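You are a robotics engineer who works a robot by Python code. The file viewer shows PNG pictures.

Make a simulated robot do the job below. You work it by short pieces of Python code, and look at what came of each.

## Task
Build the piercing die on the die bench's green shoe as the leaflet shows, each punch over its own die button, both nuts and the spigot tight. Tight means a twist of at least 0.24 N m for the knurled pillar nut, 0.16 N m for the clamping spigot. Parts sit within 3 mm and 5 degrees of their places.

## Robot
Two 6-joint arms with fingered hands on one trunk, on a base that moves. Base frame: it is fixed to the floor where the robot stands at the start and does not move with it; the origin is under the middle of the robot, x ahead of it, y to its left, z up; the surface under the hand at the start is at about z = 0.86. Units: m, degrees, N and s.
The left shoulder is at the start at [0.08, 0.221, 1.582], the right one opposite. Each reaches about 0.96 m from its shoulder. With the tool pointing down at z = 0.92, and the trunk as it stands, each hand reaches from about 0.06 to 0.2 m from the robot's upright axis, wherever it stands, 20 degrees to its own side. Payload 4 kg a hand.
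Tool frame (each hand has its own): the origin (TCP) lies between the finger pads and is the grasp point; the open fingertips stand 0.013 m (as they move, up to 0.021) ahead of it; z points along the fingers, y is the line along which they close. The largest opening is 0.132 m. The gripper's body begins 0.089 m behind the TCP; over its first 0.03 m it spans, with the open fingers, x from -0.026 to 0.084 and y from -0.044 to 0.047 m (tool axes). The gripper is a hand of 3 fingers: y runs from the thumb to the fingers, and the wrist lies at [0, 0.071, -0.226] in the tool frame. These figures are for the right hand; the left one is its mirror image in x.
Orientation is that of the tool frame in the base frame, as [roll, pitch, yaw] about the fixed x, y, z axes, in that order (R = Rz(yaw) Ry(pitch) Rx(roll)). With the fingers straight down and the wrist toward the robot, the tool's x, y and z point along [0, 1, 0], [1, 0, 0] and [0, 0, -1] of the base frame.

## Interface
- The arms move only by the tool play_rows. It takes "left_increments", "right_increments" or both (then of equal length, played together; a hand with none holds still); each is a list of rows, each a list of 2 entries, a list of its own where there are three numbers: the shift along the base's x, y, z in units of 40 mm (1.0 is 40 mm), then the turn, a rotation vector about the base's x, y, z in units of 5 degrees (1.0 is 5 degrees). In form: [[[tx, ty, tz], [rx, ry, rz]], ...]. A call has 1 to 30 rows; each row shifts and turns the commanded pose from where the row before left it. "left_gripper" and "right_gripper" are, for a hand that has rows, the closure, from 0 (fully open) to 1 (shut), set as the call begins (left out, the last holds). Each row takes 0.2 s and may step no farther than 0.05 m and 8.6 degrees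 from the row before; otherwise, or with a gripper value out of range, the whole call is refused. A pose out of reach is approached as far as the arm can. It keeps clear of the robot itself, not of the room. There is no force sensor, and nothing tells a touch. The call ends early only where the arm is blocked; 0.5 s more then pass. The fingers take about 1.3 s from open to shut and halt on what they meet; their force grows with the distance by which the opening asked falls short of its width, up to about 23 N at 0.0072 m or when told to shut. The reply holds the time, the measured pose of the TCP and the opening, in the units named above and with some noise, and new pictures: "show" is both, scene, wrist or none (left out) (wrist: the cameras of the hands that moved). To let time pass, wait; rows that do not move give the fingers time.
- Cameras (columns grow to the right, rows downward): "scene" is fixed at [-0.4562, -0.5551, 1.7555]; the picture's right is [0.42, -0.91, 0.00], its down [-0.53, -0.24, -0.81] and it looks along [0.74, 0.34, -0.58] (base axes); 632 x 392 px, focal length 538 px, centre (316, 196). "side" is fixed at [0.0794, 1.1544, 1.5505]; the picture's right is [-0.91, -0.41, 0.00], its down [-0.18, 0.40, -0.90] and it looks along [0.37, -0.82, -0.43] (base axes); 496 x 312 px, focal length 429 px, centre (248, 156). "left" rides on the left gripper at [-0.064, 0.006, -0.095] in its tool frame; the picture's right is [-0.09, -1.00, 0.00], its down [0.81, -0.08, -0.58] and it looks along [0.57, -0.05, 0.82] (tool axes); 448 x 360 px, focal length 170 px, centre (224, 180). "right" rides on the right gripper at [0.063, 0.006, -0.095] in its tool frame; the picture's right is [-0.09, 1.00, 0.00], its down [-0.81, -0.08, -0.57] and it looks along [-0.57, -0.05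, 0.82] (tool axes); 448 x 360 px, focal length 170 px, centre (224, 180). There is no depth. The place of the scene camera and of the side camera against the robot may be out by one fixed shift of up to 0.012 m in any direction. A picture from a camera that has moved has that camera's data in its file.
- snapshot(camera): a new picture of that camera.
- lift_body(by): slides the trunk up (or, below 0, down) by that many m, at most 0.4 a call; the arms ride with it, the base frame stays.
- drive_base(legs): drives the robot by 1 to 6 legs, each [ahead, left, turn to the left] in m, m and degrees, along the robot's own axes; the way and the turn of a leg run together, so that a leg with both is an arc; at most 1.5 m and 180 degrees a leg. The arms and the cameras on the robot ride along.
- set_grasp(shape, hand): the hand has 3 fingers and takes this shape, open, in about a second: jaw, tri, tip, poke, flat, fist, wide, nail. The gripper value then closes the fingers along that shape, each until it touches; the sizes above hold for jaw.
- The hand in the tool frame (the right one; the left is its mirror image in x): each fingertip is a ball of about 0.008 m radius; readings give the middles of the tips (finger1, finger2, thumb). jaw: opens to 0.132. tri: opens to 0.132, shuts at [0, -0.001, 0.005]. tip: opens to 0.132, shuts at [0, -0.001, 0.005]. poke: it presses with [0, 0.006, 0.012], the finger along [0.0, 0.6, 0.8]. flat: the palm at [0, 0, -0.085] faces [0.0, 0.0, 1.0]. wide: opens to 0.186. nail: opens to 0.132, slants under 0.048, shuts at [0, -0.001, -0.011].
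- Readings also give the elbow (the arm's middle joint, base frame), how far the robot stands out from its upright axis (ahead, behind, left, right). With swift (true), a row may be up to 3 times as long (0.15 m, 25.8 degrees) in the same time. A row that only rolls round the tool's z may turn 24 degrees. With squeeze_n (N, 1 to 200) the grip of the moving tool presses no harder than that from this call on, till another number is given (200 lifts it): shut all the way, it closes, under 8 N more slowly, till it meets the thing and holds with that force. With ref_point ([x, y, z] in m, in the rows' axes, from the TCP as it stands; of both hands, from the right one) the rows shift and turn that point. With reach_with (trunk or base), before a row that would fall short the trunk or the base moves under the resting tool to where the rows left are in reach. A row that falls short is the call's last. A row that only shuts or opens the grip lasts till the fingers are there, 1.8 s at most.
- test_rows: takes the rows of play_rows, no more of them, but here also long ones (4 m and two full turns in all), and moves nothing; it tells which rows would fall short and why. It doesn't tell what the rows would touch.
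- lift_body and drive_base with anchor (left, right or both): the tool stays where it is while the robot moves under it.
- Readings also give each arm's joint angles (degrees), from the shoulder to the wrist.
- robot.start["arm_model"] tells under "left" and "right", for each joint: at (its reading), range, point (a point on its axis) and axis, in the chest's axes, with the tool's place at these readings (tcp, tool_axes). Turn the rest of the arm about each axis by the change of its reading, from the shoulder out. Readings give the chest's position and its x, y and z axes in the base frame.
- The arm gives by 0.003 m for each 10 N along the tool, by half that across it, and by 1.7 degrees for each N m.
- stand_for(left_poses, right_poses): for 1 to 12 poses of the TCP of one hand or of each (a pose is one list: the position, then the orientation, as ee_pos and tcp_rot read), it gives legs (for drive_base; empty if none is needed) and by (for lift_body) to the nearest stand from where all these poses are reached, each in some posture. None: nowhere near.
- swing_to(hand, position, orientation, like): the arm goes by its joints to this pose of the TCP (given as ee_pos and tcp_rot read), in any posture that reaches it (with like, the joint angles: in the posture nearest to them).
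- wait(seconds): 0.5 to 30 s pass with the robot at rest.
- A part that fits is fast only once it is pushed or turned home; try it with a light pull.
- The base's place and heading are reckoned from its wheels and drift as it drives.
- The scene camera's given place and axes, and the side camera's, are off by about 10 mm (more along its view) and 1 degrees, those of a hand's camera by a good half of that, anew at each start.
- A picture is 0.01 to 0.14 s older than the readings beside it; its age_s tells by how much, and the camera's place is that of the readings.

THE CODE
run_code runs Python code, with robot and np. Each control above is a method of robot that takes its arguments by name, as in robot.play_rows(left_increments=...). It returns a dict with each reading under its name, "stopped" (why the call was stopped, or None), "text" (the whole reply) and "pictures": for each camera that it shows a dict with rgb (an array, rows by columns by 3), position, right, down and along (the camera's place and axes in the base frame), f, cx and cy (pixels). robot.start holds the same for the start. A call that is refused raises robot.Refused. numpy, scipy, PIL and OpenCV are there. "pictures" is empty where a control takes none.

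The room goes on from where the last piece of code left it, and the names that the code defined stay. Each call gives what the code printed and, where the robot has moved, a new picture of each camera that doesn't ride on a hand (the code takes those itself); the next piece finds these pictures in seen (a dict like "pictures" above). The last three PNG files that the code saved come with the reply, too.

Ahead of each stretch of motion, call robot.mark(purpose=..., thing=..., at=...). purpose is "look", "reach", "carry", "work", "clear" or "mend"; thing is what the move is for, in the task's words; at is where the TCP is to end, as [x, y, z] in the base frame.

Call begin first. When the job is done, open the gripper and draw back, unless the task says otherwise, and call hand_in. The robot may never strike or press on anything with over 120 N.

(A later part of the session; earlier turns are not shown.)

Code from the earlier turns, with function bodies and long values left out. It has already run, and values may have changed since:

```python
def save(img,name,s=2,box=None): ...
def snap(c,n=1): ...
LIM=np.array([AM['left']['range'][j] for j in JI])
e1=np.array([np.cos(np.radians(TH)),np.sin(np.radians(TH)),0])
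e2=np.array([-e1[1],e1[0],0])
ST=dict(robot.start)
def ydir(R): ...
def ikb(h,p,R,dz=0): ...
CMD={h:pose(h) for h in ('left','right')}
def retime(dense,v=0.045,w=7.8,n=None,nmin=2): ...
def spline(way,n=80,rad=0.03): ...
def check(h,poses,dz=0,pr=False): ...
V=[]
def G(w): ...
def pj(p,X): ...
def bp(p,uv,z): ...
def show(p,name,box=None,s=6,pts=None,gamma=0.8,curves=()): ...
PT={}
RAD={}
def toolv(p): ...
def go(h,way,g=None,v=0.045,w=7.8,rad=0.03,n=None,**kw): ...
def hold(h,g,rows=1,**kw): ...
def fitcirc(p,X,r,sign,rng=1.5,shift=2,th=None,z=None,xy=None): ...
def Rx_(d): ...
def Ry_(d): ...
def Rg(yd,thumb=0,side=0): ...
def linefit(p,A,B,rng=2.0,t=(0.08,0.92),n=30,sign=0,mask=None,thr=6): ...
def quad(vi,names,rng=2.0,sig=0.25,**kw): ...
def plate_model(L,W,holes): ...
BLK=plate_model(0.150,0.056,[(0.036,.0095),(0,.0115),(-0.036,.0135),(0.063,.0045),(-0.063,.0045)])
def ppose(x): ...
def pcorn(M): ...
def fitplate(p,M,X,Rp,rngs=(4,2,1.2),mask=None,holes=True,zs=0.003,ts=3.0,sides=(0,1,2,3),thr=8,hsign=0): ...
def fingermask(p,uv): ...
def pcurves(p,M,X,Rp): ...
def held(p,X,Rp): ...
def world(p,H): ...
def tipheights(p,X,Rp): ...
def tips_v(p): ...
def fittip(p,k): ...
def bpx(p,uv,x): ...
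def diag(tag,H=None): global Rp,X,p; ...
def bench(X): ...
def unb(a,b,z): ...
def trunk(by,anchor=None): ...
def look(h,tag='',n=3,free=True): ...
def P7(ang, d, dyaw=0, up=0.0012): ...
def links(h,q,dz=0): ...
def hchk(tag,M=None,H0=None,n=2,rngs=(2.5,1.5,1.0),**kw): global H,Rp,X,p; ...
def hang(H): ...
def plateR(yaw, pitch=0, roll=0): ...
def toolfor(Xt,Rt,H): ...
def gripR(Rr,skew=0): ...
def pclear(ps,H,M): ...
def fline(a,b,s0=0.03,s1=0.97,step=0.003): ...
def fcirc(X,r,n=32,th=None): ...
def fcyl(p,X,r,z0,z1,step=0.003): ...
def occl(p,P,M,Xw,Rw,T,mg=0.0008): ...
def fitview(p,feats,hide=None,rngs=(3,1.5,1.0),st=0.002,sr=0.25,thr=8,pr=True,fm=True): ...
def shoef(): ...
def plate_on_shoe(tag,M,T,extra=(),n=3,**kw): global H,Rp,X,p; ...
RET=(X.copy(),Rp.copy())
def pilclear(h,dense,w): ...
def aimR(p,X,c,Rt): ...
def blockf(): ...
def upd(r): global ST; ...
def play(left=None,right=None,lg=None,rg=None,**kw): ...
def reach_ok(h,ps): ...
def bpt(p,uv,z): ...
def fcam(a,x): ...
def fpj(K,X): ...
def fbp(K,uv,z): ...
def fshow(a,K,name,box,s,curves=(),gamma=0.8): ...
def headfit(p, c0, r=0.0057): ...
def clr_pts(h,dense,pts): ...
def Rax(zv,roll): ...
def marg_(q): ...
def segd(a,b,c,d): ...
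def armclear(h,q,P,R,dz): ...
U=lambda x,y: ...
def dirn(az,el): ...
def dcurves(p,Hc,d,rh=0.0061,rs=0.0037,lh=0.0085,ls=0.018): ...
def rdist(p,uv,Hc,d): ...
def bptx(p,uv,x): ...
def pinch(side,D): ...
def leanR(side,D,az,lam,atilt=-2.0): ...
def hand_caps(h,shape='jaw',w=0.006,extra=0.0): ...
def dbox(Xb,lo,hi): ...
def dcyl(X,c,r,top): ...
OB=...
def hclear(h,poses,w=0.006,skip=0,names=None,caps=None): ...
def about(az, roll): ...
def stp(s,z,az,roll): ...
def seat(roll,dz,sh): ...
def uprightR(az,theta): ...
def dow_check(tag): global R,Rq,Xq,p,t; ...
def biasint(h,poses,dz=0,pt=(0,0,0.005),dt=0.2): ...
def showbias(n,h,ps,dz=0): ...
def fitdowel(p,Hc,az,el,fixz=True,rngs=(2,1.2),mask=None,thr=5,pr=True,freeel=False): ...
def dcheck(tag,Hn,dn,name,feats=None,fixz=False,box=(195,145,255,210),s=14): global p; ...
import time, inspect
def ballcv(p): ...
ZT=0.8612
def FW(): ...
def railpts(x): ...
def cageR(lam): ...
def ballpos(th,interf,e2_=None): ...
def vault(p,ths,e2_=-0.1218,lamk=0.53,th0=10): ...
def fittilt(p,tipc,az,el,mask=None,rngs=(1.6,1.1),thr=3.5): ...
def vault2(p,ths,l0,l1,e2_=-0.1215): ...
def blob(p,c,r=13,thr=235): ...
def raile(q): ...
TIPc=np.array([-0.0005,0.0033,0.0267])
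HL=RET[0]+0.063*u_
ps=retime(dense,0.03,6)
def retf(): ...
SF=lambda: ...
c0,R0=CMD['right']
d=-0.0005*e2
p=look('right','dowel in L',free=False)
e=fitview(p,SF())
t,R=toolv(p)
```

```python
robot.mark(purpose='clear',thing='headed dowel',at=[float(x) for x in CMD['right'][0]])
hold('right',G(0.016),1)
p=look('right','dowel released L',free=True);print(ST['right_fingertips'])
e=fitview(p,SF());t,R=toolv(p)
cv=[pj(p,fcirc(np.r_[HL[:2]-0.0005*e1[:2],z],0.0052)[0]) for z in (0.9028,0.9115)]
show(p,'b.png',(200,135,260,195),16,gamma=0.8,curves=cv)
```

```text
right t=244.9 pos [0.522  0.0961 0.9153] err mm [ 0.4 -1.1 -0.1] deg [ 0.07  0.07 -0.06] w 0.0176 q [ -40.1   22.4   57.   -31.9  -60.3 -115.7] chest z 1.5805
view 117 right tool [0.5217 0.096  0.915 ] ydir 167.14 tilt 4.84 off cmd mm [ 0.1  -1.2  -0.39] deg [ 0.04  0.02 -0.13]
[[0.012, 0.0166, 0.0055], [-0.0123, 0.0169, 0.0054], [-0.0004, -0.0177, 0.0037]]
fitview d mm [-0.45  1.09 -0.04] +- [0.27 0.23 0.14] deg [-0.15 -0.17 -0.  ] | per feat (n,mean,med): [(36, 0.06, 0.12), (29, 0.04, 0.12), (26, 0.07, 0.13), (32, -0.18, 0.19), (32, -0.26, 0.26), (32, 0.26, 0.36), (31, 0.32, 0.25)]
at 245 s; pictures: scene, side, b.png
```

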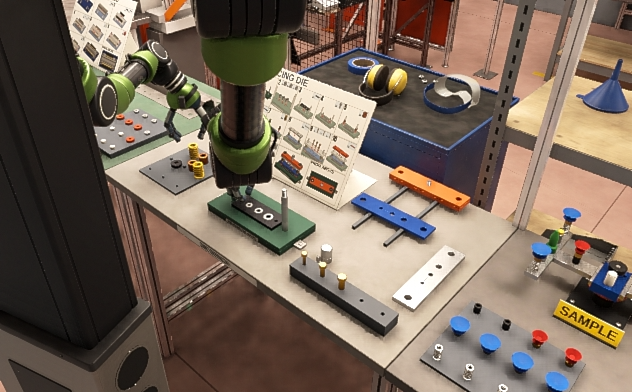

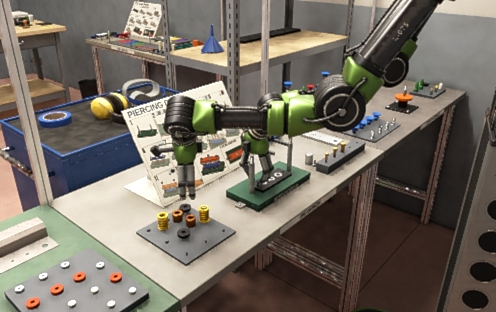

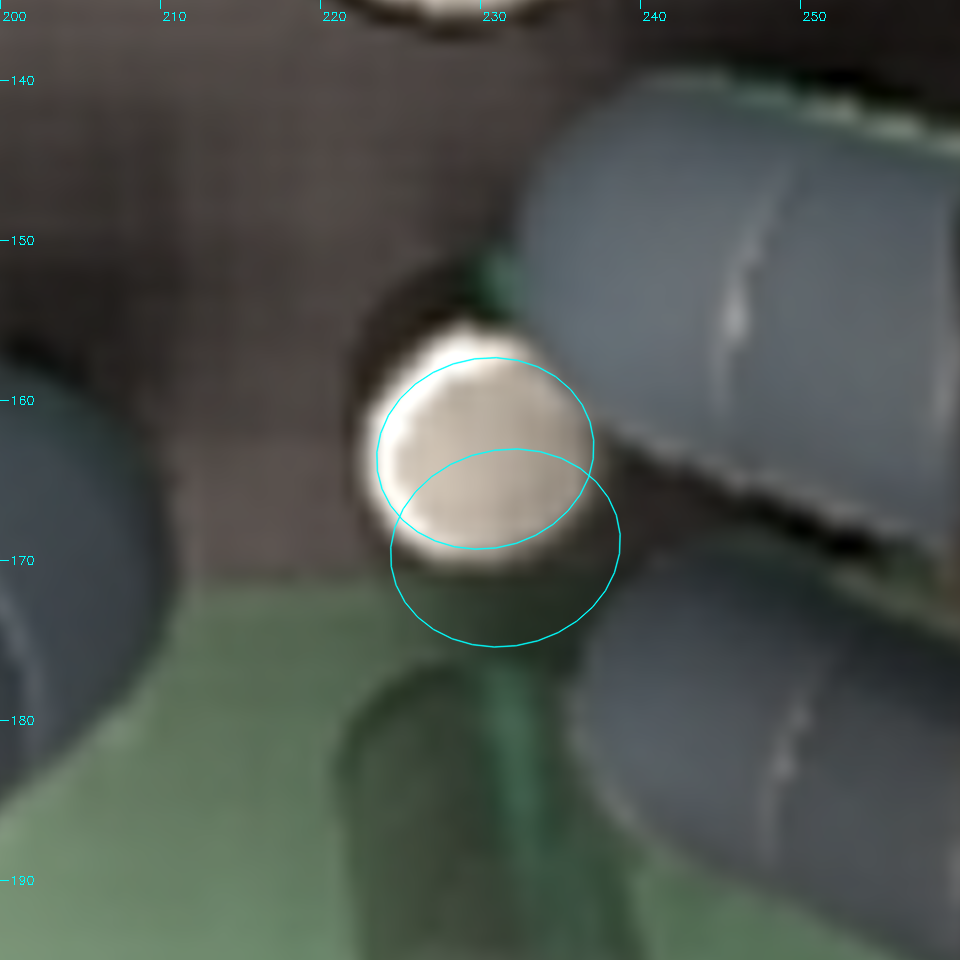

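```python
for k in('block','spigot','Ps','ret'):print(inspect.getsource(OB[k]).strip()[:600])
q=V[103]
Ft=bp(q,np.array([[425.0,158.0]]),ZT+0.027).reshape(3);print('dowel1 tip',bench(Ft),'PT',bench(PT['FD']),'spigot',bench(PT['SG']))
FD=np.r_[PT['FD'][:2],ZT]
res=[]
for h in('right',):
  for side in(-1,1):
    for az in range(0,360,10):
      for lam in(-30,-15,0,15,30,45,60):
        for hz in(0.022,):
            R=leanR(side,0.0078,az,lam,0);c=pinch(side,0.0078)[0];t=FD+[0,0,hz]-R@c
            m=min(min([v[0] for v in hclear(h,[(t,R)],w=w_,names=['block','spigot','Ps','Pm','table','PR','shoe']).values()]+[30]) for w_ in(0.004,0.011))
            if m>-1:
                qq=ikb(h,t,R);res.append((m,side,az,lam,round(ydir(R)),None if qq is None else round(float(np.minimum(qq-LIM[:,0],LIM[:,1]-qq).min())),hclear(h,[(t,R)],w=0.011,names=['block','spigot','Ps'])))
for r_ in sorted(res,key=lambda a:-a[0])[:30]:print(r_)
```

```text
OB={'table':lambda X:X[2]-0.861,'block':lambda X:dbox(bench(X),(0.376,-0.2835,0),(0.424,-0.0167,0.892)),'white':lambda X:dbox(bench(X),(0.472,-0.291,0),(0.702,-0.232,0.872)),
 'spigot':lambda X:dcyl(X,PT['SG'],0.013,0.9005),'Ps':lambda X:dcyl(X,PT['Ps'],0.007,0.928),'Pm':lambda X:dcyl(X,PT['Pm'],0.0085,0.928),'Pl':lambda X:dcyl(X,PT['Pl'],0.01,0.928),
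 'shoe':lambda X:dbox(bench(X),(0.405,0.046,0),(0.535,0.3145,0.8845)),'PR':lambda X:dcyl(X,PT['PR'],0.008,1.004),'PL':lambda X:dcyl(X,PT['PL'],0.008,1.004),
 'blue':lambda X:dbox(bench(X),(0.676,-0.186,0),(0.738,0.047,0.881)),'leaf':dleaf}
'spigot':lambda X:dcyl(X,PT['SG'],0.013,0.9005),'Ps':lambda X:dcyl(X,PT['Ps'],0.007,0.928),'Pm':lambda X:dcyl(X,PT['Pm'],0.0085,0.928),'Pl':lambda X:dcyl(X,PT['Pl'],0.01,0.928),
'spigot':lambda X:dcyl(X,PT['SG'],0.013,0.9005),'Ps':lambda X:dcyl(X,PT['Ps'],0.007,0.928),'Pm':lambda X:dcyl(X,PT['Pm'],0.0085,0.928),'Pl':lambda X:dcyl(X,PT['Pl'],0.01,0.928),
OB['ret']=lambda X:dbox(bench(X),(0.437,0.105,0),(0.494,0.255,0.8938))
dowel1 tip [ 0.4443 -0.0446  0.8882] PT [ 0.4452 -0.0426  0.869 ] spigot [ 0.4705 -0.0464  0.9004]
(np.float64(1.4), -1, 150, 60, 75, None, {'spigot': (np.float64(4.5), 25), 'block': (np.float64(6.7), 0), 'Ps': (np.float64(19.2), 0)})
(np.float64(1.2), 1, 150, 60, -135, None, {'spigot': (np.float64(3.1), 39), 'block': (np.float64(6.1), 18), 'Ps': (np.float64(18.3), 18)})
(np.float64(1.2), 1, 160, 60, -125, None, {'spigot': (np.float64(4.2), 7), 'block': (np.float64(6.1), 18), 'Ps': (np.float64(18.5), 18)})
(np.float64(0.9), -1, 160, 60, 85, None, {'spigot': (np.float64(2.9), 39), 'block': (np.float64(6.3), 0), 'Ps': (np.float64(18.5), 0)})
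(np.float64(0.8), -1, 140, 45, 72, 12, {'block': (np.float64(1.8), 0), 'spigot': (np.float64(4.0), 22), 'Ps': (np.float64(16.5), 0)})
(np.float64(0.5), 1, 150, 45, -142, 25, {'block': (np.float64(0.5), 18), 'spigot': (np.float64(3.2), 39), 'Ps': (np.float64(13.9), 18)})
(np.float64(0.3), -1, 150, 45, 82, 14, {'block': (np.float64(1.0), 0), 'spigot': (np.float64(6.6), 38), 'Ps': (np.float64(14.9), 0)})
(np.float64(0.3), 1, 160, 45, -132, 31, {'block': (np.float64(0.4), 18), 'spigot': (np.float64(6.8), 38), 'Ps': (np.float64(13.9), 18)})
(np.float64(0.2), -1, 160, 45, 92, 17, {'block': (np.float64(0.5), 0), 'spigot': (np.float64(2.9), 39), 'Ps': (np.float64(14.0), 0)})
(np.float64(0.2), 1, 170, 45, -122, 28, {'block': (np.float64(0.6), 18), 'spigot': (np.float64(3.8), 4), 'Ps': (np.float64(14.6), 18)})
at 245 s; pictures: none, as the robot has not moved
```

```python
FD=unb(0.4448,-0.0435,ZT)
def dw1(X): return min(dcyl(X,FD,0.0061,ZT+0.0095),dcyl(X,FD,0.0039,ZT+0.027))
OB['dw']=dw1
res=[]
for yd in range(40,85,5):
  for w_ in(0.024,0.030,0.036):
    R=Rg(yd,2.5);s=w_/2+0.0087
    for gap in(0.003,):
        y0=s-0.0151-gap   # TCP ahead of the dowel
        t=FD+R[:,1]*y0;t[2]=0.8750
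        a=hclear('right',[(t+[0,0,z],R) for z in(0,0.01,0.02,0.03)],w=w_,names=['block','spigot','Ps','Pm','PR','shoe','dw'])
        for push in(0.020,):
            t2=FD+R[:,1]*(push-0.004);t2[2]=0.875
            b=hclear('right',[(t2,R)],w=0.005,names=['block','spigot','Ps','Pm','PR','shoe'])
            qq=ikb('right',t,R)
            print(yd,w_,{k:float(v[0]) for k,v in a.items() if v[0]<9},{k:float(v[0]) for k,v in b.items() if v[0]<9},None if qq is None else np.round(qq))
```

```text
40 0.024 {'block': -8.9, 'spigot': -5.6, 'Pm': -1.8, 'dw': 3.3} {'spigot': -2.7, 'block': 0.8} [ -14.    4.   74.  -17. -112.  -28.]
40 0.03 {'block': -8.7, 'spigot': -1.0, 'Pm': -0.9, 'dw': 3.3} {'spigot': -2.7, 'block': 0.8} [ -14.    5.   73.  -17. -112.  -28.]
40 0.036 {'block': -8.5, 'Pm': 0.1, 'dw': 3.3, 'spigot': 4.2} {'spigot': -2.7, 'block': 0.8} [ -14.    5.   73.  -17. -112.  -28.]
45 0.024 {'block': -6.3, 'spigot': -3.5, 'Pm': 0.4, 'dw': 3.3} {'spigot': -0.5, 'block': 2.0} [ -14.    4.   74.  -19. -111.  -32.]
45 0.03 {'block': -6.3, 'spigot': 1.2, 'Pm': 1.3, 'dw': 3.3} {'spigot': -0.5, 'block': 2.0} [ -14.    4.   74.  -19. -111.  -32.]
45 0.036 {'block': -6.2, 'Pm': 2.1, 'dw': 3.3, 'spigot': 6.5} {'spigot': -0.5, 'block': 2.0} [ -15.    5.   73.  -19. -111.  -32.]
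50 0.024 {'block': -4.3, 'spigot': -1.4, 'dw': 3.3, 'Pm': 3.4} {'spigot': 1.7, 'block': 3.3} [ -15.    3.   75.  -22. -109.  -37.]
50 0.03 {'block': -4.2, 'dw': 3.3, 'spigot': 3.4, 'Pm': 4.1} {'spigot': 1.7, 'block': 3.3} [ -15.    4.   75.  -22. -109.  -36.]
50 0.036 {'block': -4.1, 'dw': 3.3, 'Pm': 4.8, 'spigot': 8.7} {'spigot': 1.7, 'block': 3.3} [ -15.    4.   74.  -21. -109.  -36.]
55 0.024 {'block': -1.7, 'spigot': 0.6, 'dw': 3.3, 'Pm': 7.0} {'spigot': 3.3, 'block': 4.7} [ -16.    3.   76.  -24. -108.  -41.]
55 0.03 {'block': -1.6, 'dw': 3.3, 'spigot': 5.6, 'Pm': 7.5} {'spigot': 3.3, 'block': 4.7} [ -16.    3.   75.  -24. -108.  -41.]
55 0.036 {'block': -1.5, 'dw': 3.3, 'Pm': 8.0} {'spigot': 3.3, 'block': 4.7} [ -16.    4.   75.  -24. -108.  -40.]
60 0.024 {'block': 1.3, 'spigot': 2.6, 'dw': 3.3} {'spigot': 3.6, 'block': 6.0} [ -16.    2.   76.  -26. -106.  -45.]
60 0.03 {'block': 1.4, 'dw': 3.3, 'spigot': 7.7} {'spigot': 3.6, 'block': 6.0} [ -16.    3.   76.  -26. -106.  -45.]
60 0.036 {'block': 1.5, 'dw': 3.3} {'spigot': 3.6, 'block': 6.0} [ -17.    3.   76.  -26. -106.  -44.]
65 0.024 {'dw': 3.3, 'block': 4.1, 'spigot': 4.6} {'spigot': 3.7, 'block': 4.7} [ -17.    2.   77.  -28. -104.  -49.]
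65 0.03 {'dw': 3.3, 'block': 4.5} {'spigot': 3.7, 'block': 4.7} [ -17.    2.   77.  -28. -104.  -49.]
65 0.036 {'dw': 3.3, 'block': 4.5} {'spigot': 3.7, 'block': 4.7} [ -17.    2.   76.  -28. -104.  -48.]
70 0.024 {'block': 2.0, 'dw': 3.3, 'spigot': 6.5} {'block': 2.3, 'spigot': 3.6} [ -17.    1.   78.  -30. -102.  -53.]
70 0.03 {'block': 2.6, 'dw': 3.3, 'spigot': 8.9} {'block': 2.3, 'spigot': 3.6} [ -18.    1.   78.  -30. -102.  -53.]
70 0.036 {'dw': 3.3, 'block': 5.5, 'spigot': 8.9} {'block': 2.3, 'spigot': 3.6} [ -18.    2.   77.  -29. -102.  -52.]
75 0.024 {'block': -0.5, 'dw': 3.3, 'spigot': 7.5} {'block': -0.2, 'spigot': 3.3} [ -18.    0.   79.  -31. -100.  -57.]
75 0.03 {'block': 0.0, 'dw': 3.3, 'spigot': 7.5} {'block': -0.2, 'spigot': 3.3} [ -18.    1.   78.  -31. -100.  -57.]
75 0.036 {'block': 2.5, 'dw': 3.3, 'spigot': 7.5} {'block': -0.2, 'spigot': 3.3} [ -19.    1.   78.  -31. -100.  -56.]
80 0.024 {'block': -3.1, 'dw': 3.3, 'spigot': 6.1} {'block': -2.7, 'spigot': 2.7} [-18.  -1.  80. -33. -98. -61.]
80 0.03 {'block': -2.5, 'dw': 3.3, 'spigot': 6.1} {'block': -2.7, 'spigot': 2.7} [-19.  -0.  79. -33. -98. -60.]
80 0.036 {'block': -0.4, 'dw': 3.3, 'spigot': 6.1} {'block': -2.7, 'spigot': 2.7} [-19.  -0.  79. -32. -98. -60.]
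at 245 s; pictures: none, as the robot has not moved
```

```python
F2=np.array([-0.0123,0.0169+0.001,0.0054]);t,R=toolv(p);c0,R0=CMD['right']
Ht=np.r_[(HL[:2]+PT['DL'][:2])/2,0.9033]
a=aimR(p,Ht+[0,0,0.0125],F2,R);b=aimR(p,Ht+[0,0,0.005],F2,R)
ps=retime(spline([CMD['right'],(c0+[0,0,0.0045],R0),a,b],rad=0.003),0.008,5)
robot.mark(purpose='work',thing='headed dowel: press home',at=[float(x) for x in b[0]])
print(len(ps),hclear('right',ps,w=0.016,names=['PL','PR']))
if reach_ok('right',ps): play(right=ps)
p=look('right','pressed L',free=False);fitview(p,SF(),pr=False);t,R=toolv(p);print('F2 z',(t+R@np.array(ST['right_fingertips'][1]))[2],ST['right_fingertips'])
show(p,'a.png',(200,135,280,215),12,gamma=0.8,curves=[pj(p,fcirc(Ht,0.0052)[0])])
```

```text
6 {'PL': (np.float64(3.2), 35)}
right t=246.4 pos [0.53   0.0825 0.9166] err mm [-0.6 -0.3  3.8] deg [ 0.17  0.05 -0.06] w 0.0176 q [ -38.2   22.1   57.6  -31.1  -59.5 -117.8] chest z 1.5797
view 118 right tool [0.5304 0.0825 0.9166] ydir 167.22 tilt 4.89 off cmd mm [-0.2  -0.32  3.79] deg [ 0.14  0.04 -0.05]
F2 z 0.9121158536676307 [[0.012, 0.0166, 0.0055], [-0.0124, 0.0158, 0.0051], [-0.0004, -0.0177, 0.0037]]
at 246 s; pictures: scene, side, a.png
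```

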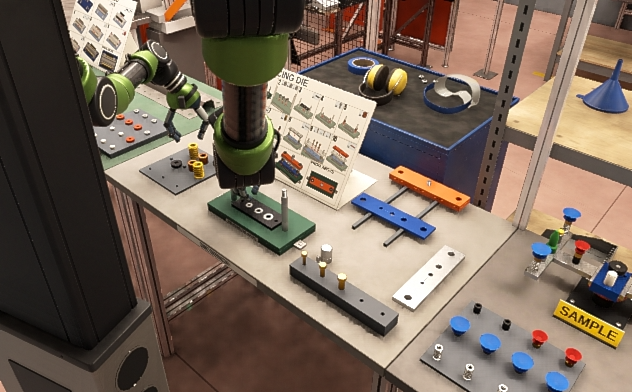

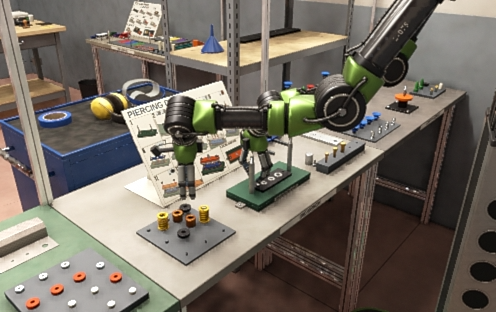

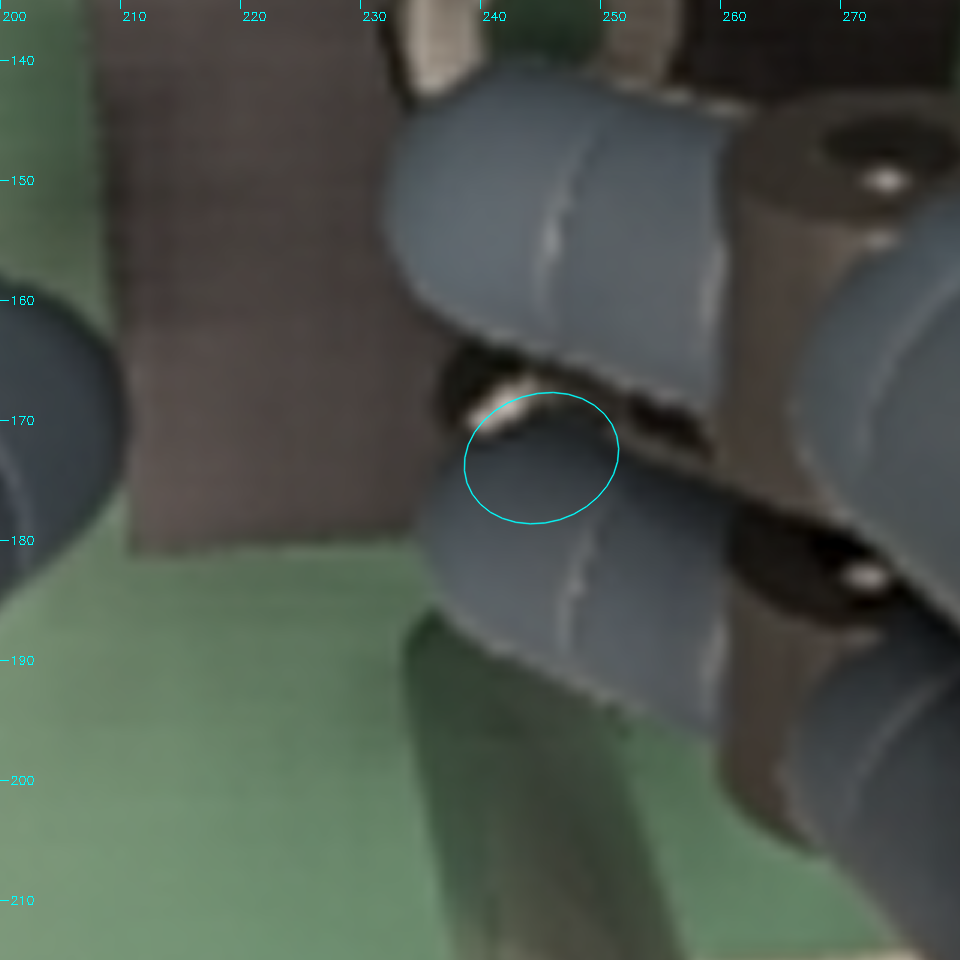

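```python
c0,R0=CMD['right']
Rn1=Rg(65,2.5);W1=0.026
off=np.array([0,0,0])
tg=FD+Rn1[:,1]*(W1/2+0.0087-0.0181);tg[2]=0.917
way=[(c0+[0,0,0.024],R0),(unb(0.535,0.165,0.947),Rg(150,3)),(unb(0.555,0.05,0.95),Rg(108,2.5)),(unb(0.49,-0.035,0.94),Rg(72,2.5)),(tg+[0,0,0.008],Rn1),(tg,Rn1)]
dense=spline([CMD['right']]+way,rad=0.04);ps=retime(dense,0.042,7.5)
print(len(ps),check('right',ps),hclear('right',dense[14:],w=W1))
robot.mark(purpose='mend',thing='headed dowel standing on its head',at=[float(x) for x in tg])
cl_=hclear('right',dense[14:],w=W1)
if cl_.get('PR',(30,))[0]>8 and reach_ok('right',ps):
    play(right=ps,rg=G(W1),squeeze_n=200)
    p=look('right','over dowel1',free=True)
    show(p,'a.png')
```

```text
16 3.7958861055274298 {'spigot': (np.float64(10.9), 18), 'PL': (np.float64(13.6), 33), 'block': (np.float64(16.3), 0), 'dw': (np.float64(18.9), 36), 'Pm': (np.float64(23.1), 45), 'ret': (np.float64(26.9), 36), 'Ps': (np.float64(28.0), 0), 'PR': (np.float64(28.4), 11)}
right t=250.2 pos [ 0.4147 -0.1693  0.9186] err mm [-0.1 -2.5  1.6] deg [-0.44 -0.24  0.1 ] w 0.0272 q [ -17.    -0.8   87.5  -29.6 -110.9  -52.6] chest z 1.5798
view 119 right tool [ 0.4149 -0.1692  0.9183] ydir 65.05 tilt 2.23 off cmd mm [ 0.08 -2.36  1.35] deg [-0.46 -0.24  0.03]
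at 250 s; pictures: scene, side, a.png
```

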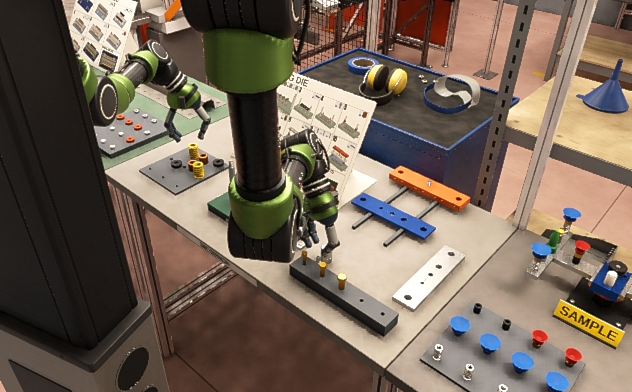

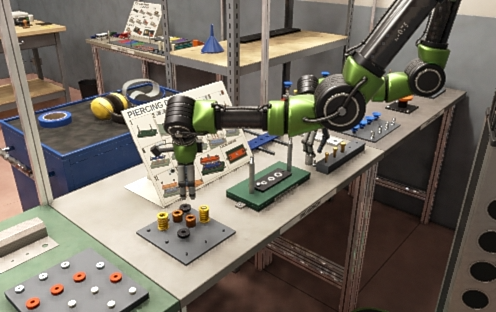

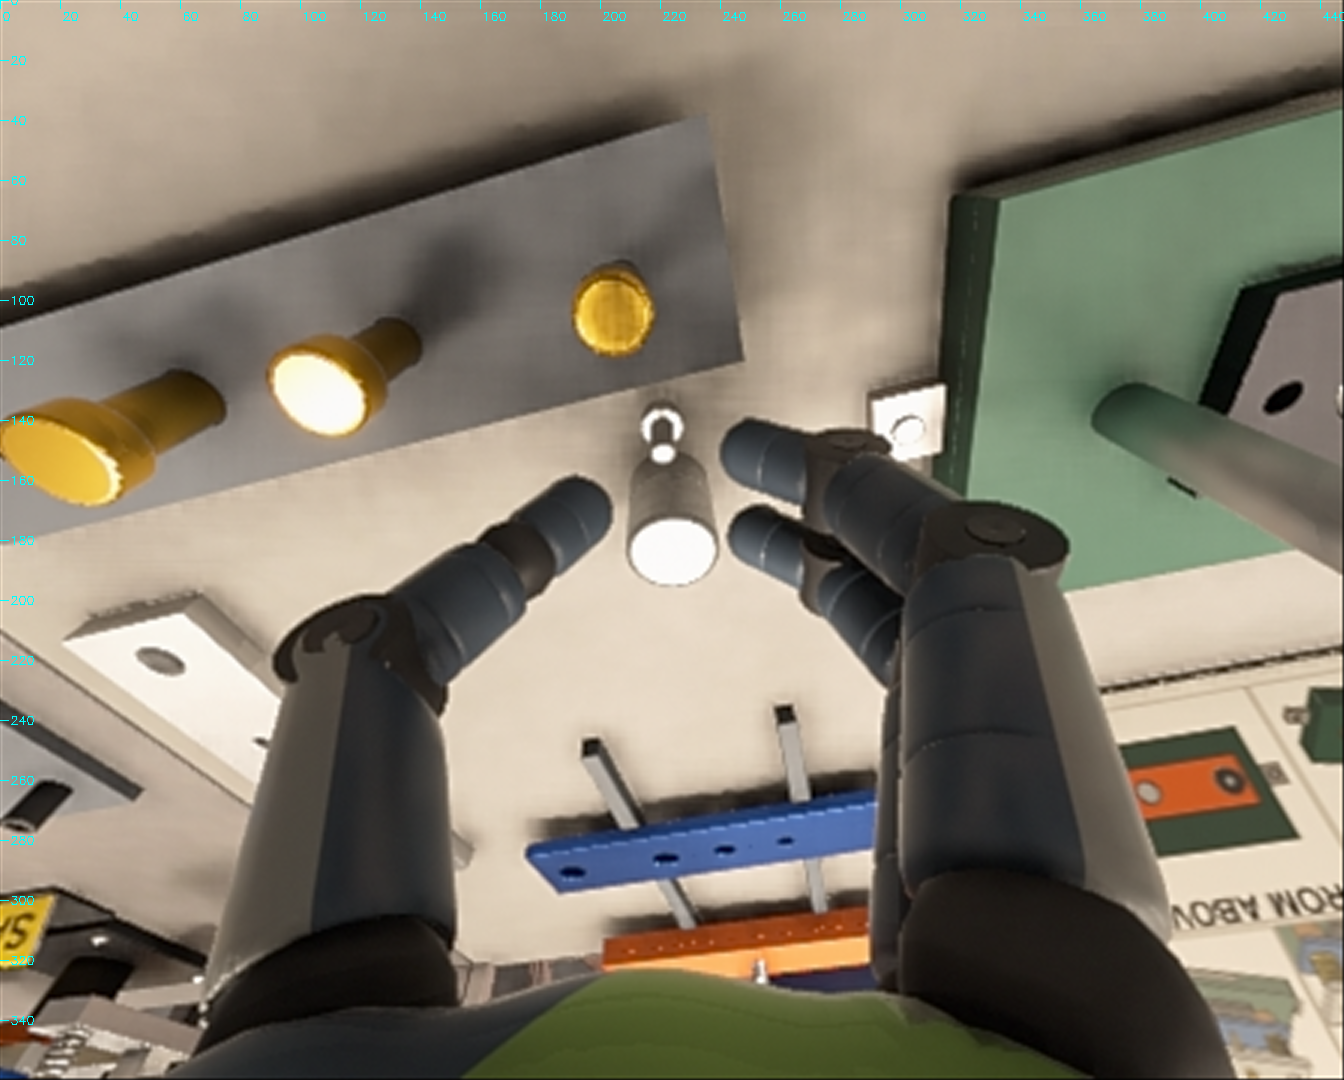

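```python
BF=lambda:[fline(PT[a],PT[b]) for a,b in(('bkFL','bkFR'),('bkNL','bkNR'),('bkFL','bkNL'),('shNL','shNR'),('shFR','shNR'))]+[fline(PT['wFN'],PT['wNN'])]
e=fitview(p,BF())
t,R=toolv(p);print('tool',bench(t))
Xt,rt,rms,e_=fitcirc(p,FD+[0,0,0.0272],0.003,-1,rng=2);print('tip',bench(Xt),rt,rms)
Xr,rr,rms,e2__=fitcirc(p,FD+[0,0,0.0096],0.0061,-1,rng=2,th=np.radians(np.linspace(50,260,24)));print('rim',bench(Xr),rr,rms)
Xs,rs,rms,e3_=fitcirc(p,PT['SG'],0.012,-1,rng=2);print('spigot',bench(Xs),rs,rms)
show(p,'a.png',(195,120,255,200),13,gamma=0.9,pts=np.r_[e_,e2__,e3_])
for uv in((193.5,246.5),(200,245.8),(258.3,235.5),(264.3,234.8)):print(bench(bp(p,np.array([uv],float),ZT).reshape(3)))
```

```text
fitview d mm [ 0.22 -0.93  0.33] +- [0.42 0.24 0.31] deg [ 0.5  -0.11  0.24] | per feat (n,mean,med): [(68, 0.0, 0.25), (35, 0.28, 0.36), (12, 0.05, 0.12), (20, -0.07, 0.11), (20, -0.08, 0.12), (16, -0.05, 0.19)]
tool [ 0.4465 -0.0419  0.9185]
tip [ 0.4448 -0.0423  0.8884] 0.0029180200996761214 0.20689506973466262
rim [ 0.4448 -0.042   0.8708] 0.006224987709983599 0.1266565567833849
spigot [ 0.4704 -0.0459  0.9004] 0.012060983395291198 0.22578780291898937
[ 0.6048 -0.1246  0.8612]
[ 0.6059 -0.1144  0.8612]
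[ 0.6058 -0.0233  0.8612]
[ 0.6067 -0.0144  0.8612]
at 250 s; pictures: a.png
```

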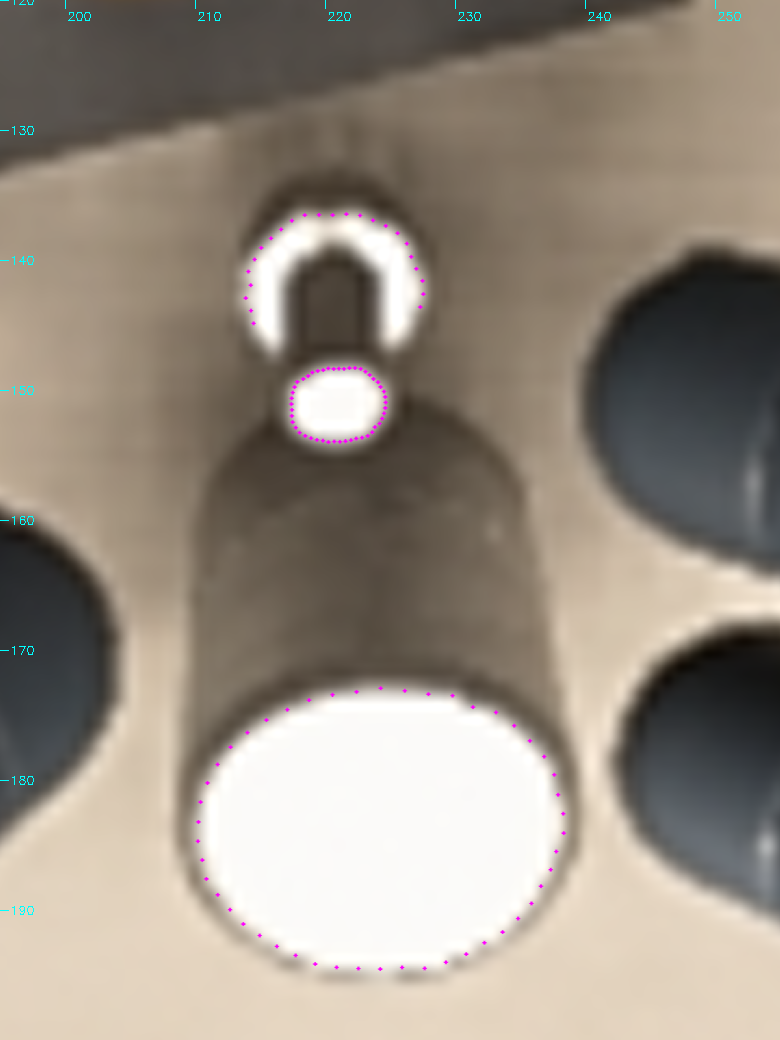

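```python
FD=unb(0.4448,-0.0421,ZT)
cD=np.array([0,-0.0038,0.0142])
a=aimR(p,FD,cD,Rn1);c0,R0=CMD['right']
print(np.round((a[0]-c0)*1e3,1))
go('right',[(a[0]+[0,0,0.034],a[1]),a],v=0.014,rad=0.005)
p=look('right','at dowel1',free=True);fitview(p,BF());t,R=toolv(p);print('tool',bench(t))
Xr,rr,rms,e_=fitcirc(p,FD+[0,0,0.0096],0.0061,-1,rng=2,th=np.radians(np.linspace(50,260,24)));print('rim',bench(Xr),rr,rms,np.round(R.T@(Xr-t)*1e3,2))
Xt,rt,rms,e2__=fitcirc(p,FD+[0,0,0.0272],0.003,-1,rng=2);print('tip',bench(Xt),rt,rms,np.round(R.T@(Xt-t)*1e3,2))
show(p,'a.png',(175,130,275,230),10,gamma=0.8,pts=np.r_[e_,e2__],curves=ballcv(p))
```

```text
[ -0.4   3.2 -43. ]
right t=251.5 pos [ 0.414  -0.1647  0.8745] err mm [-0.4 -1.   0.5] deg [-0.23  0.22 -0.22] w 0.0273 q [ -17.2    1.5   77.5  -27.8 -105.1  -48.5] chest z 1.5799
view 120 right tool [ 0.4144 -0.1647  0.8748] ydir 64.47 tilt 2.00 off cmd mm [-0.01 -1.09  0.8 ] deg [-0.28  0.19 -0.24]
fitview d mm [ 0.64 -1.69  0.65] +- [0.25 0.15 0.2 ] deg [ 0.57 -0.05  0.36] | per feat (n,mean,med): [(41, 0.01, 0.26), (18, 0.16, 0.35), (10, 0.12, 0.3), (7, -0.18, 0.23), (14, -0.07, 0.11), (8, -0.08, 0.19)]
tool [ 0.4453 -0.0382  0.8752]
rim [ 0.4442 -0.042   0.8708] 0.006055220434214744 0.12806258934358924 [ 0.49 -4.13  4.25]
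tip [ 0.4442 -0.0422  0.8884] 0.002872680276030306 0.14583898141049786 [  0.65  -3.51 -13.34]
at 252 s; pictures: scene, side, a.png
```

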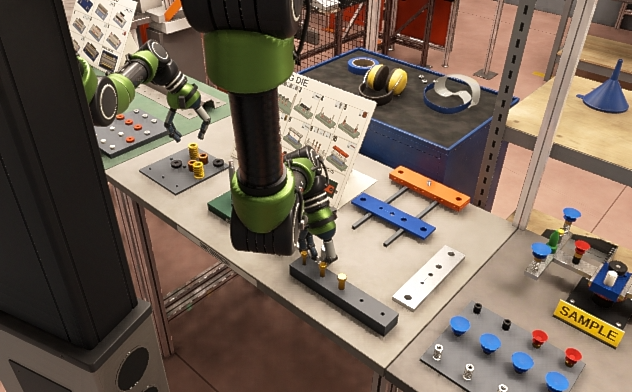

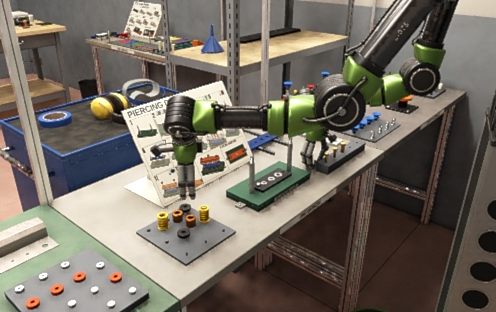

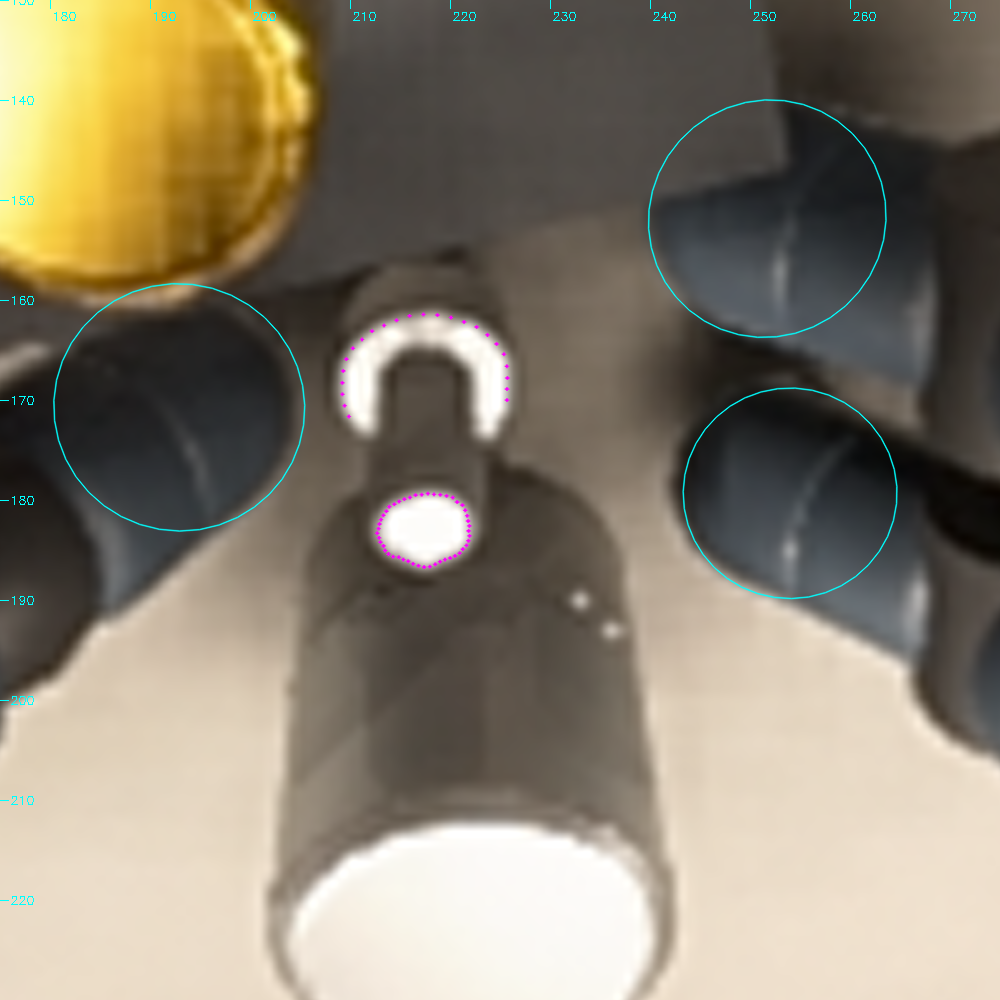

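```python
c0,R0=CMD['right']
a=(c0+R0[:,1]*[1,1,0]*0.0125+R0[:,0]*0.0005+[0,0,-0.0008],R0)
go('right',[a],v=0.004)
p=look('right','nudged',n=2,free=False);t,R=toolv(p)
Xg=t+R@np.array([0.0005,-0.007,0.004]);Xg[2]=ZT+0.0096
Xr,rr,rms,e_=fitcirc(p,Xg,0.0061,-1,rng=2,th=np.radians(np.linspace(50,200,24)));print('rim',bench(Xr),rr,rms,np.round(R.T@(Xr-t)*1e3,2))
Xt,rt,rms,e2__=fitcirc(p,np.r_[Xr[:2],ZT+0.0272],0.003,-1,rng=2);print('tip',bench(Xt),rt,rms,np.round(R.T@(Xt-t)*1e3,2))
show(p,'a.png',(175,130,275,230),10,gamma=0.8,pts=np.r_[e_,e2__],curves=ballcv(p))
```

```text
right t=253.1 pos [ 0.418  -0.1553  0.8742] err mm [-1.3 -3.2  1. ] deg [-0.5   0.35 -0.02] w 0.0272 q [ -18.6    2.9   75.8  -27.4 -105.6  -47.2] chest z 1.5794
view 121 right tool [ 0.4186 -0.1547  0.8746] ydir 64.57 tilt 1.74 off cmd mm [-0.7  -2.53  1.35] deg [-0.53  0.24 -0.14]
rim [ 0.444  -0.0339  0.8708] 0.005938732496057983 0.12979371966075748 [ 0.36 -6.96  3.56]
tip [ 0.4441 -0.0339  0.8884] 0.002789466404616607 0.2063024654964977 [  0.38  -6.44 -14.03]
at 253 s; pictures: scene, side, a.png
```

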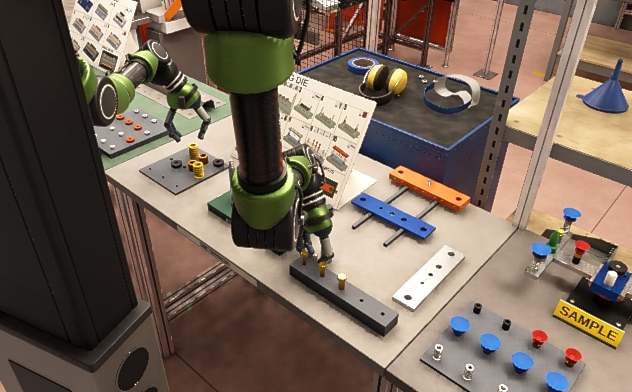

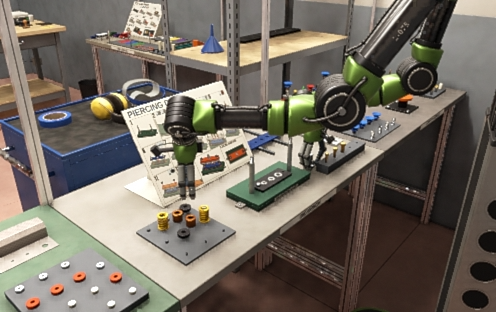

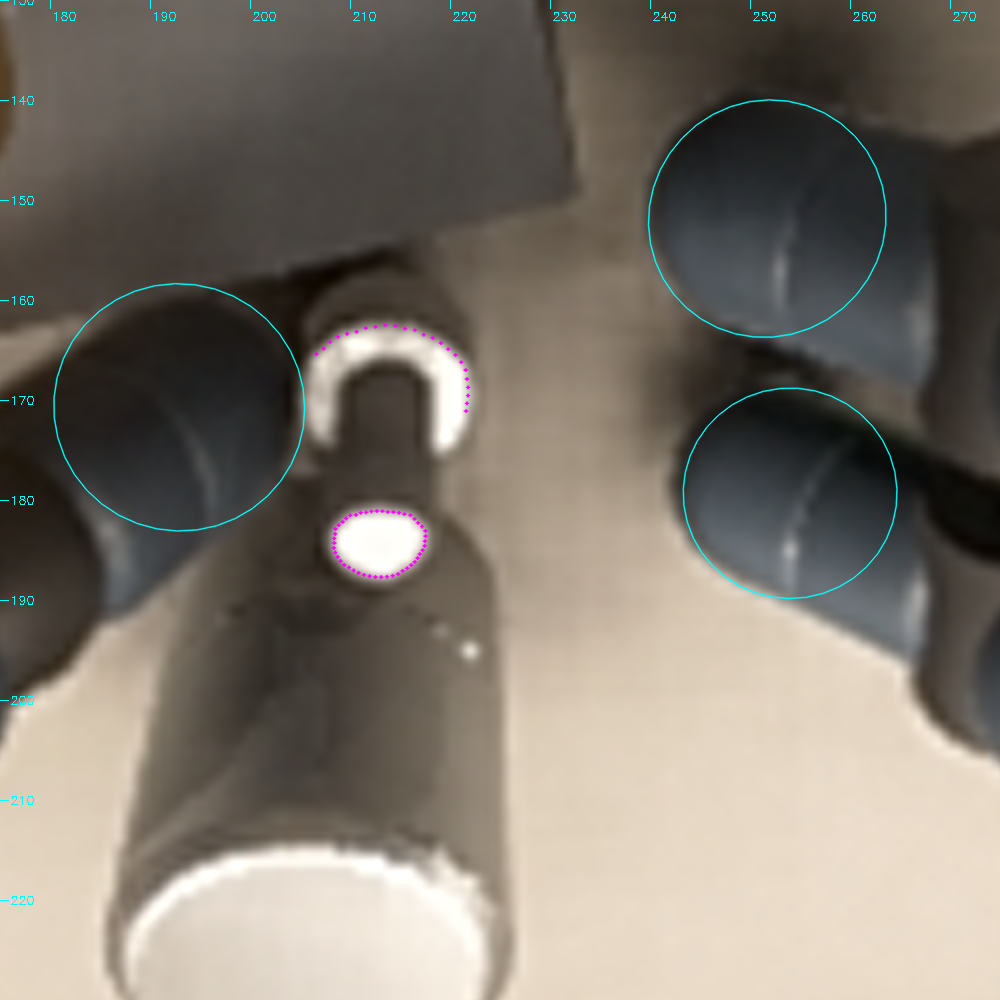

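```python
hold('right',1.0,1,squeeze_n=4)
print(ST['right_fingertips'])
p=look('right','nest1',n=3,free=False);fitview(p,BF(),pr=False);t,R=toolv(p);print('tool',bench(t),'tips',np.round((tips_v(p)[:,2]-ZT)*1e3,1))
Xg=t+R@np.array([0.0,0.004,-0.013]);Xg[2]=ZT+0.0272
Xt,rt,rms,e2__=fitcirc(p,Xg,0.003,-1,rng=2,shift=4);print('tip',bench(Xt),rt,rms,np.round(R.T@(Xt-t)*1e3,2))
show(p,'a.png',(190,135,270,215),13,gamma=0.8,pts=e2__,curves=ballcv(p))
```

```text
right t=254.5 pos [ 0.4194 -0.1544  0.8745] err mm [ 0.1 -2.3  1.3] deg [-0.37  0.17 -0.02] w 0.0047 q [ -18.6    2.9   75.9  -27.3 -105.5  -47.1] chest z 1.5794
[[0.0117, 0.0063, 0.0061], [-0.0121, 0.0087, 0.0053], [-0.0006, -0.0131, 0.0045]]
view 122 right tool [ 0.4197 -0.1535  0.8742] ydir 64.61 tilt 1.89 off cmd mm [ 0.4  -1.36  1.  ] deg [-0.4   0.16 -0.1 ]
tool [ 0.4467 -0.0261  0.8752] tips [8.2 8.9 8.9]
tip [ 0.4463 -0.023   0.8884] 0.004643528529961245 1.2738712440418312 [  0.95   3.55 -13.1 ]
at 255 s; pictures: scene, side, a.png
```

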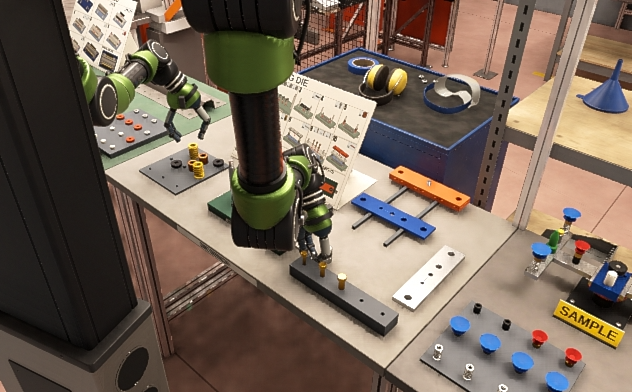

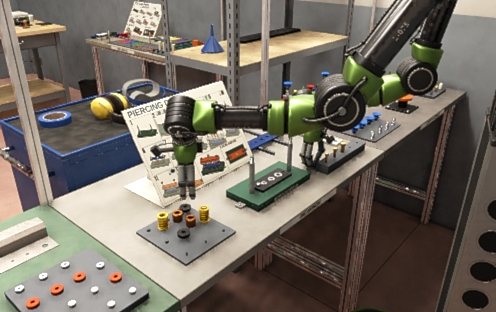

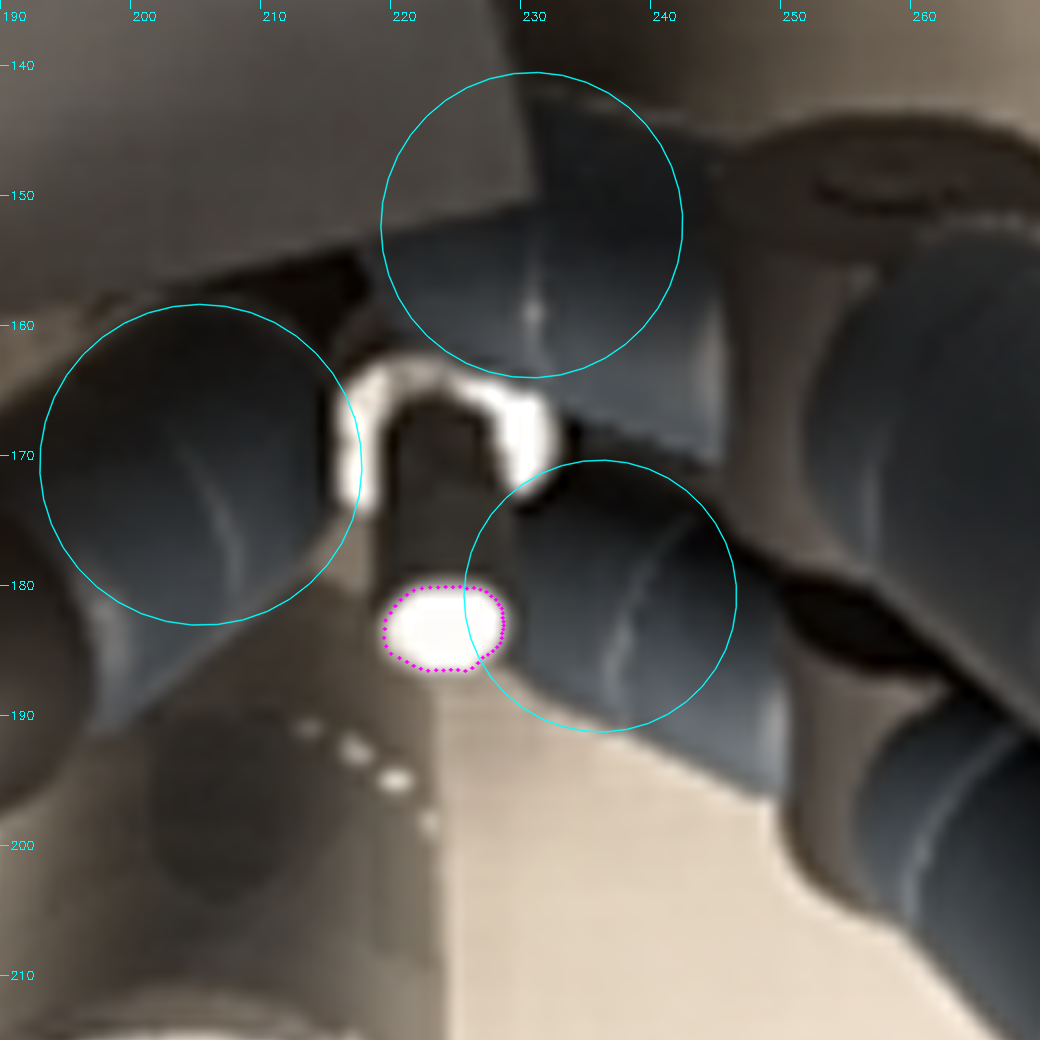

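```python
b0=blob(p,(224,183.3),6.5);print(b0)
c0,R0=CMD['right']
robot.mark(purpose='mend',thing='headed dowel: take it to the rail',at=[float(x) for x in unb(0.555,-0.121,0.876)])
play(right=[(c0+[0,0,z]-0.001*R0[:,1],R0) for z in(0.0015,0.004,0.007,0.008)])
p=look('right','lift1',n=3,free=False);print(blob(p,(224,183.3),6.5),ST['right_fingertips'])
show(p,'a.png',(190,135,270,215),13,gamma=0.8,curves=ballcv(p))
```

```text
(array([224.3213, 183.3701]), np.float64(41.82352959127987))
right t=255.9 pos [ 0.4184 -0.1555  0.8802] err mm [-0.5 -2.5 -1. ] deg [-0.18  0.09 -0.12] w 0.0002 q [ -18.4    2.4   77.7  -27.4 -106.5  -47.9] chest z 1.5791
view 123 right tool [ 0.4186 -0.1546  0.8803] ydir 64.52 tilt 2.09 off cmd mm [-0.33 -1.56 -0.91] deg [-0.21  0.12 -0.19]
(array([225.5574, 177.605 ]), np.float64(4.199999999999999)) [[0.0117, 0.0063, 0.0061], [-0.0119, 0.0046, 0.0061], [-0.0003, -0.011, 0.0044]]
at 256 s; pictures: scene, side, a.png
```

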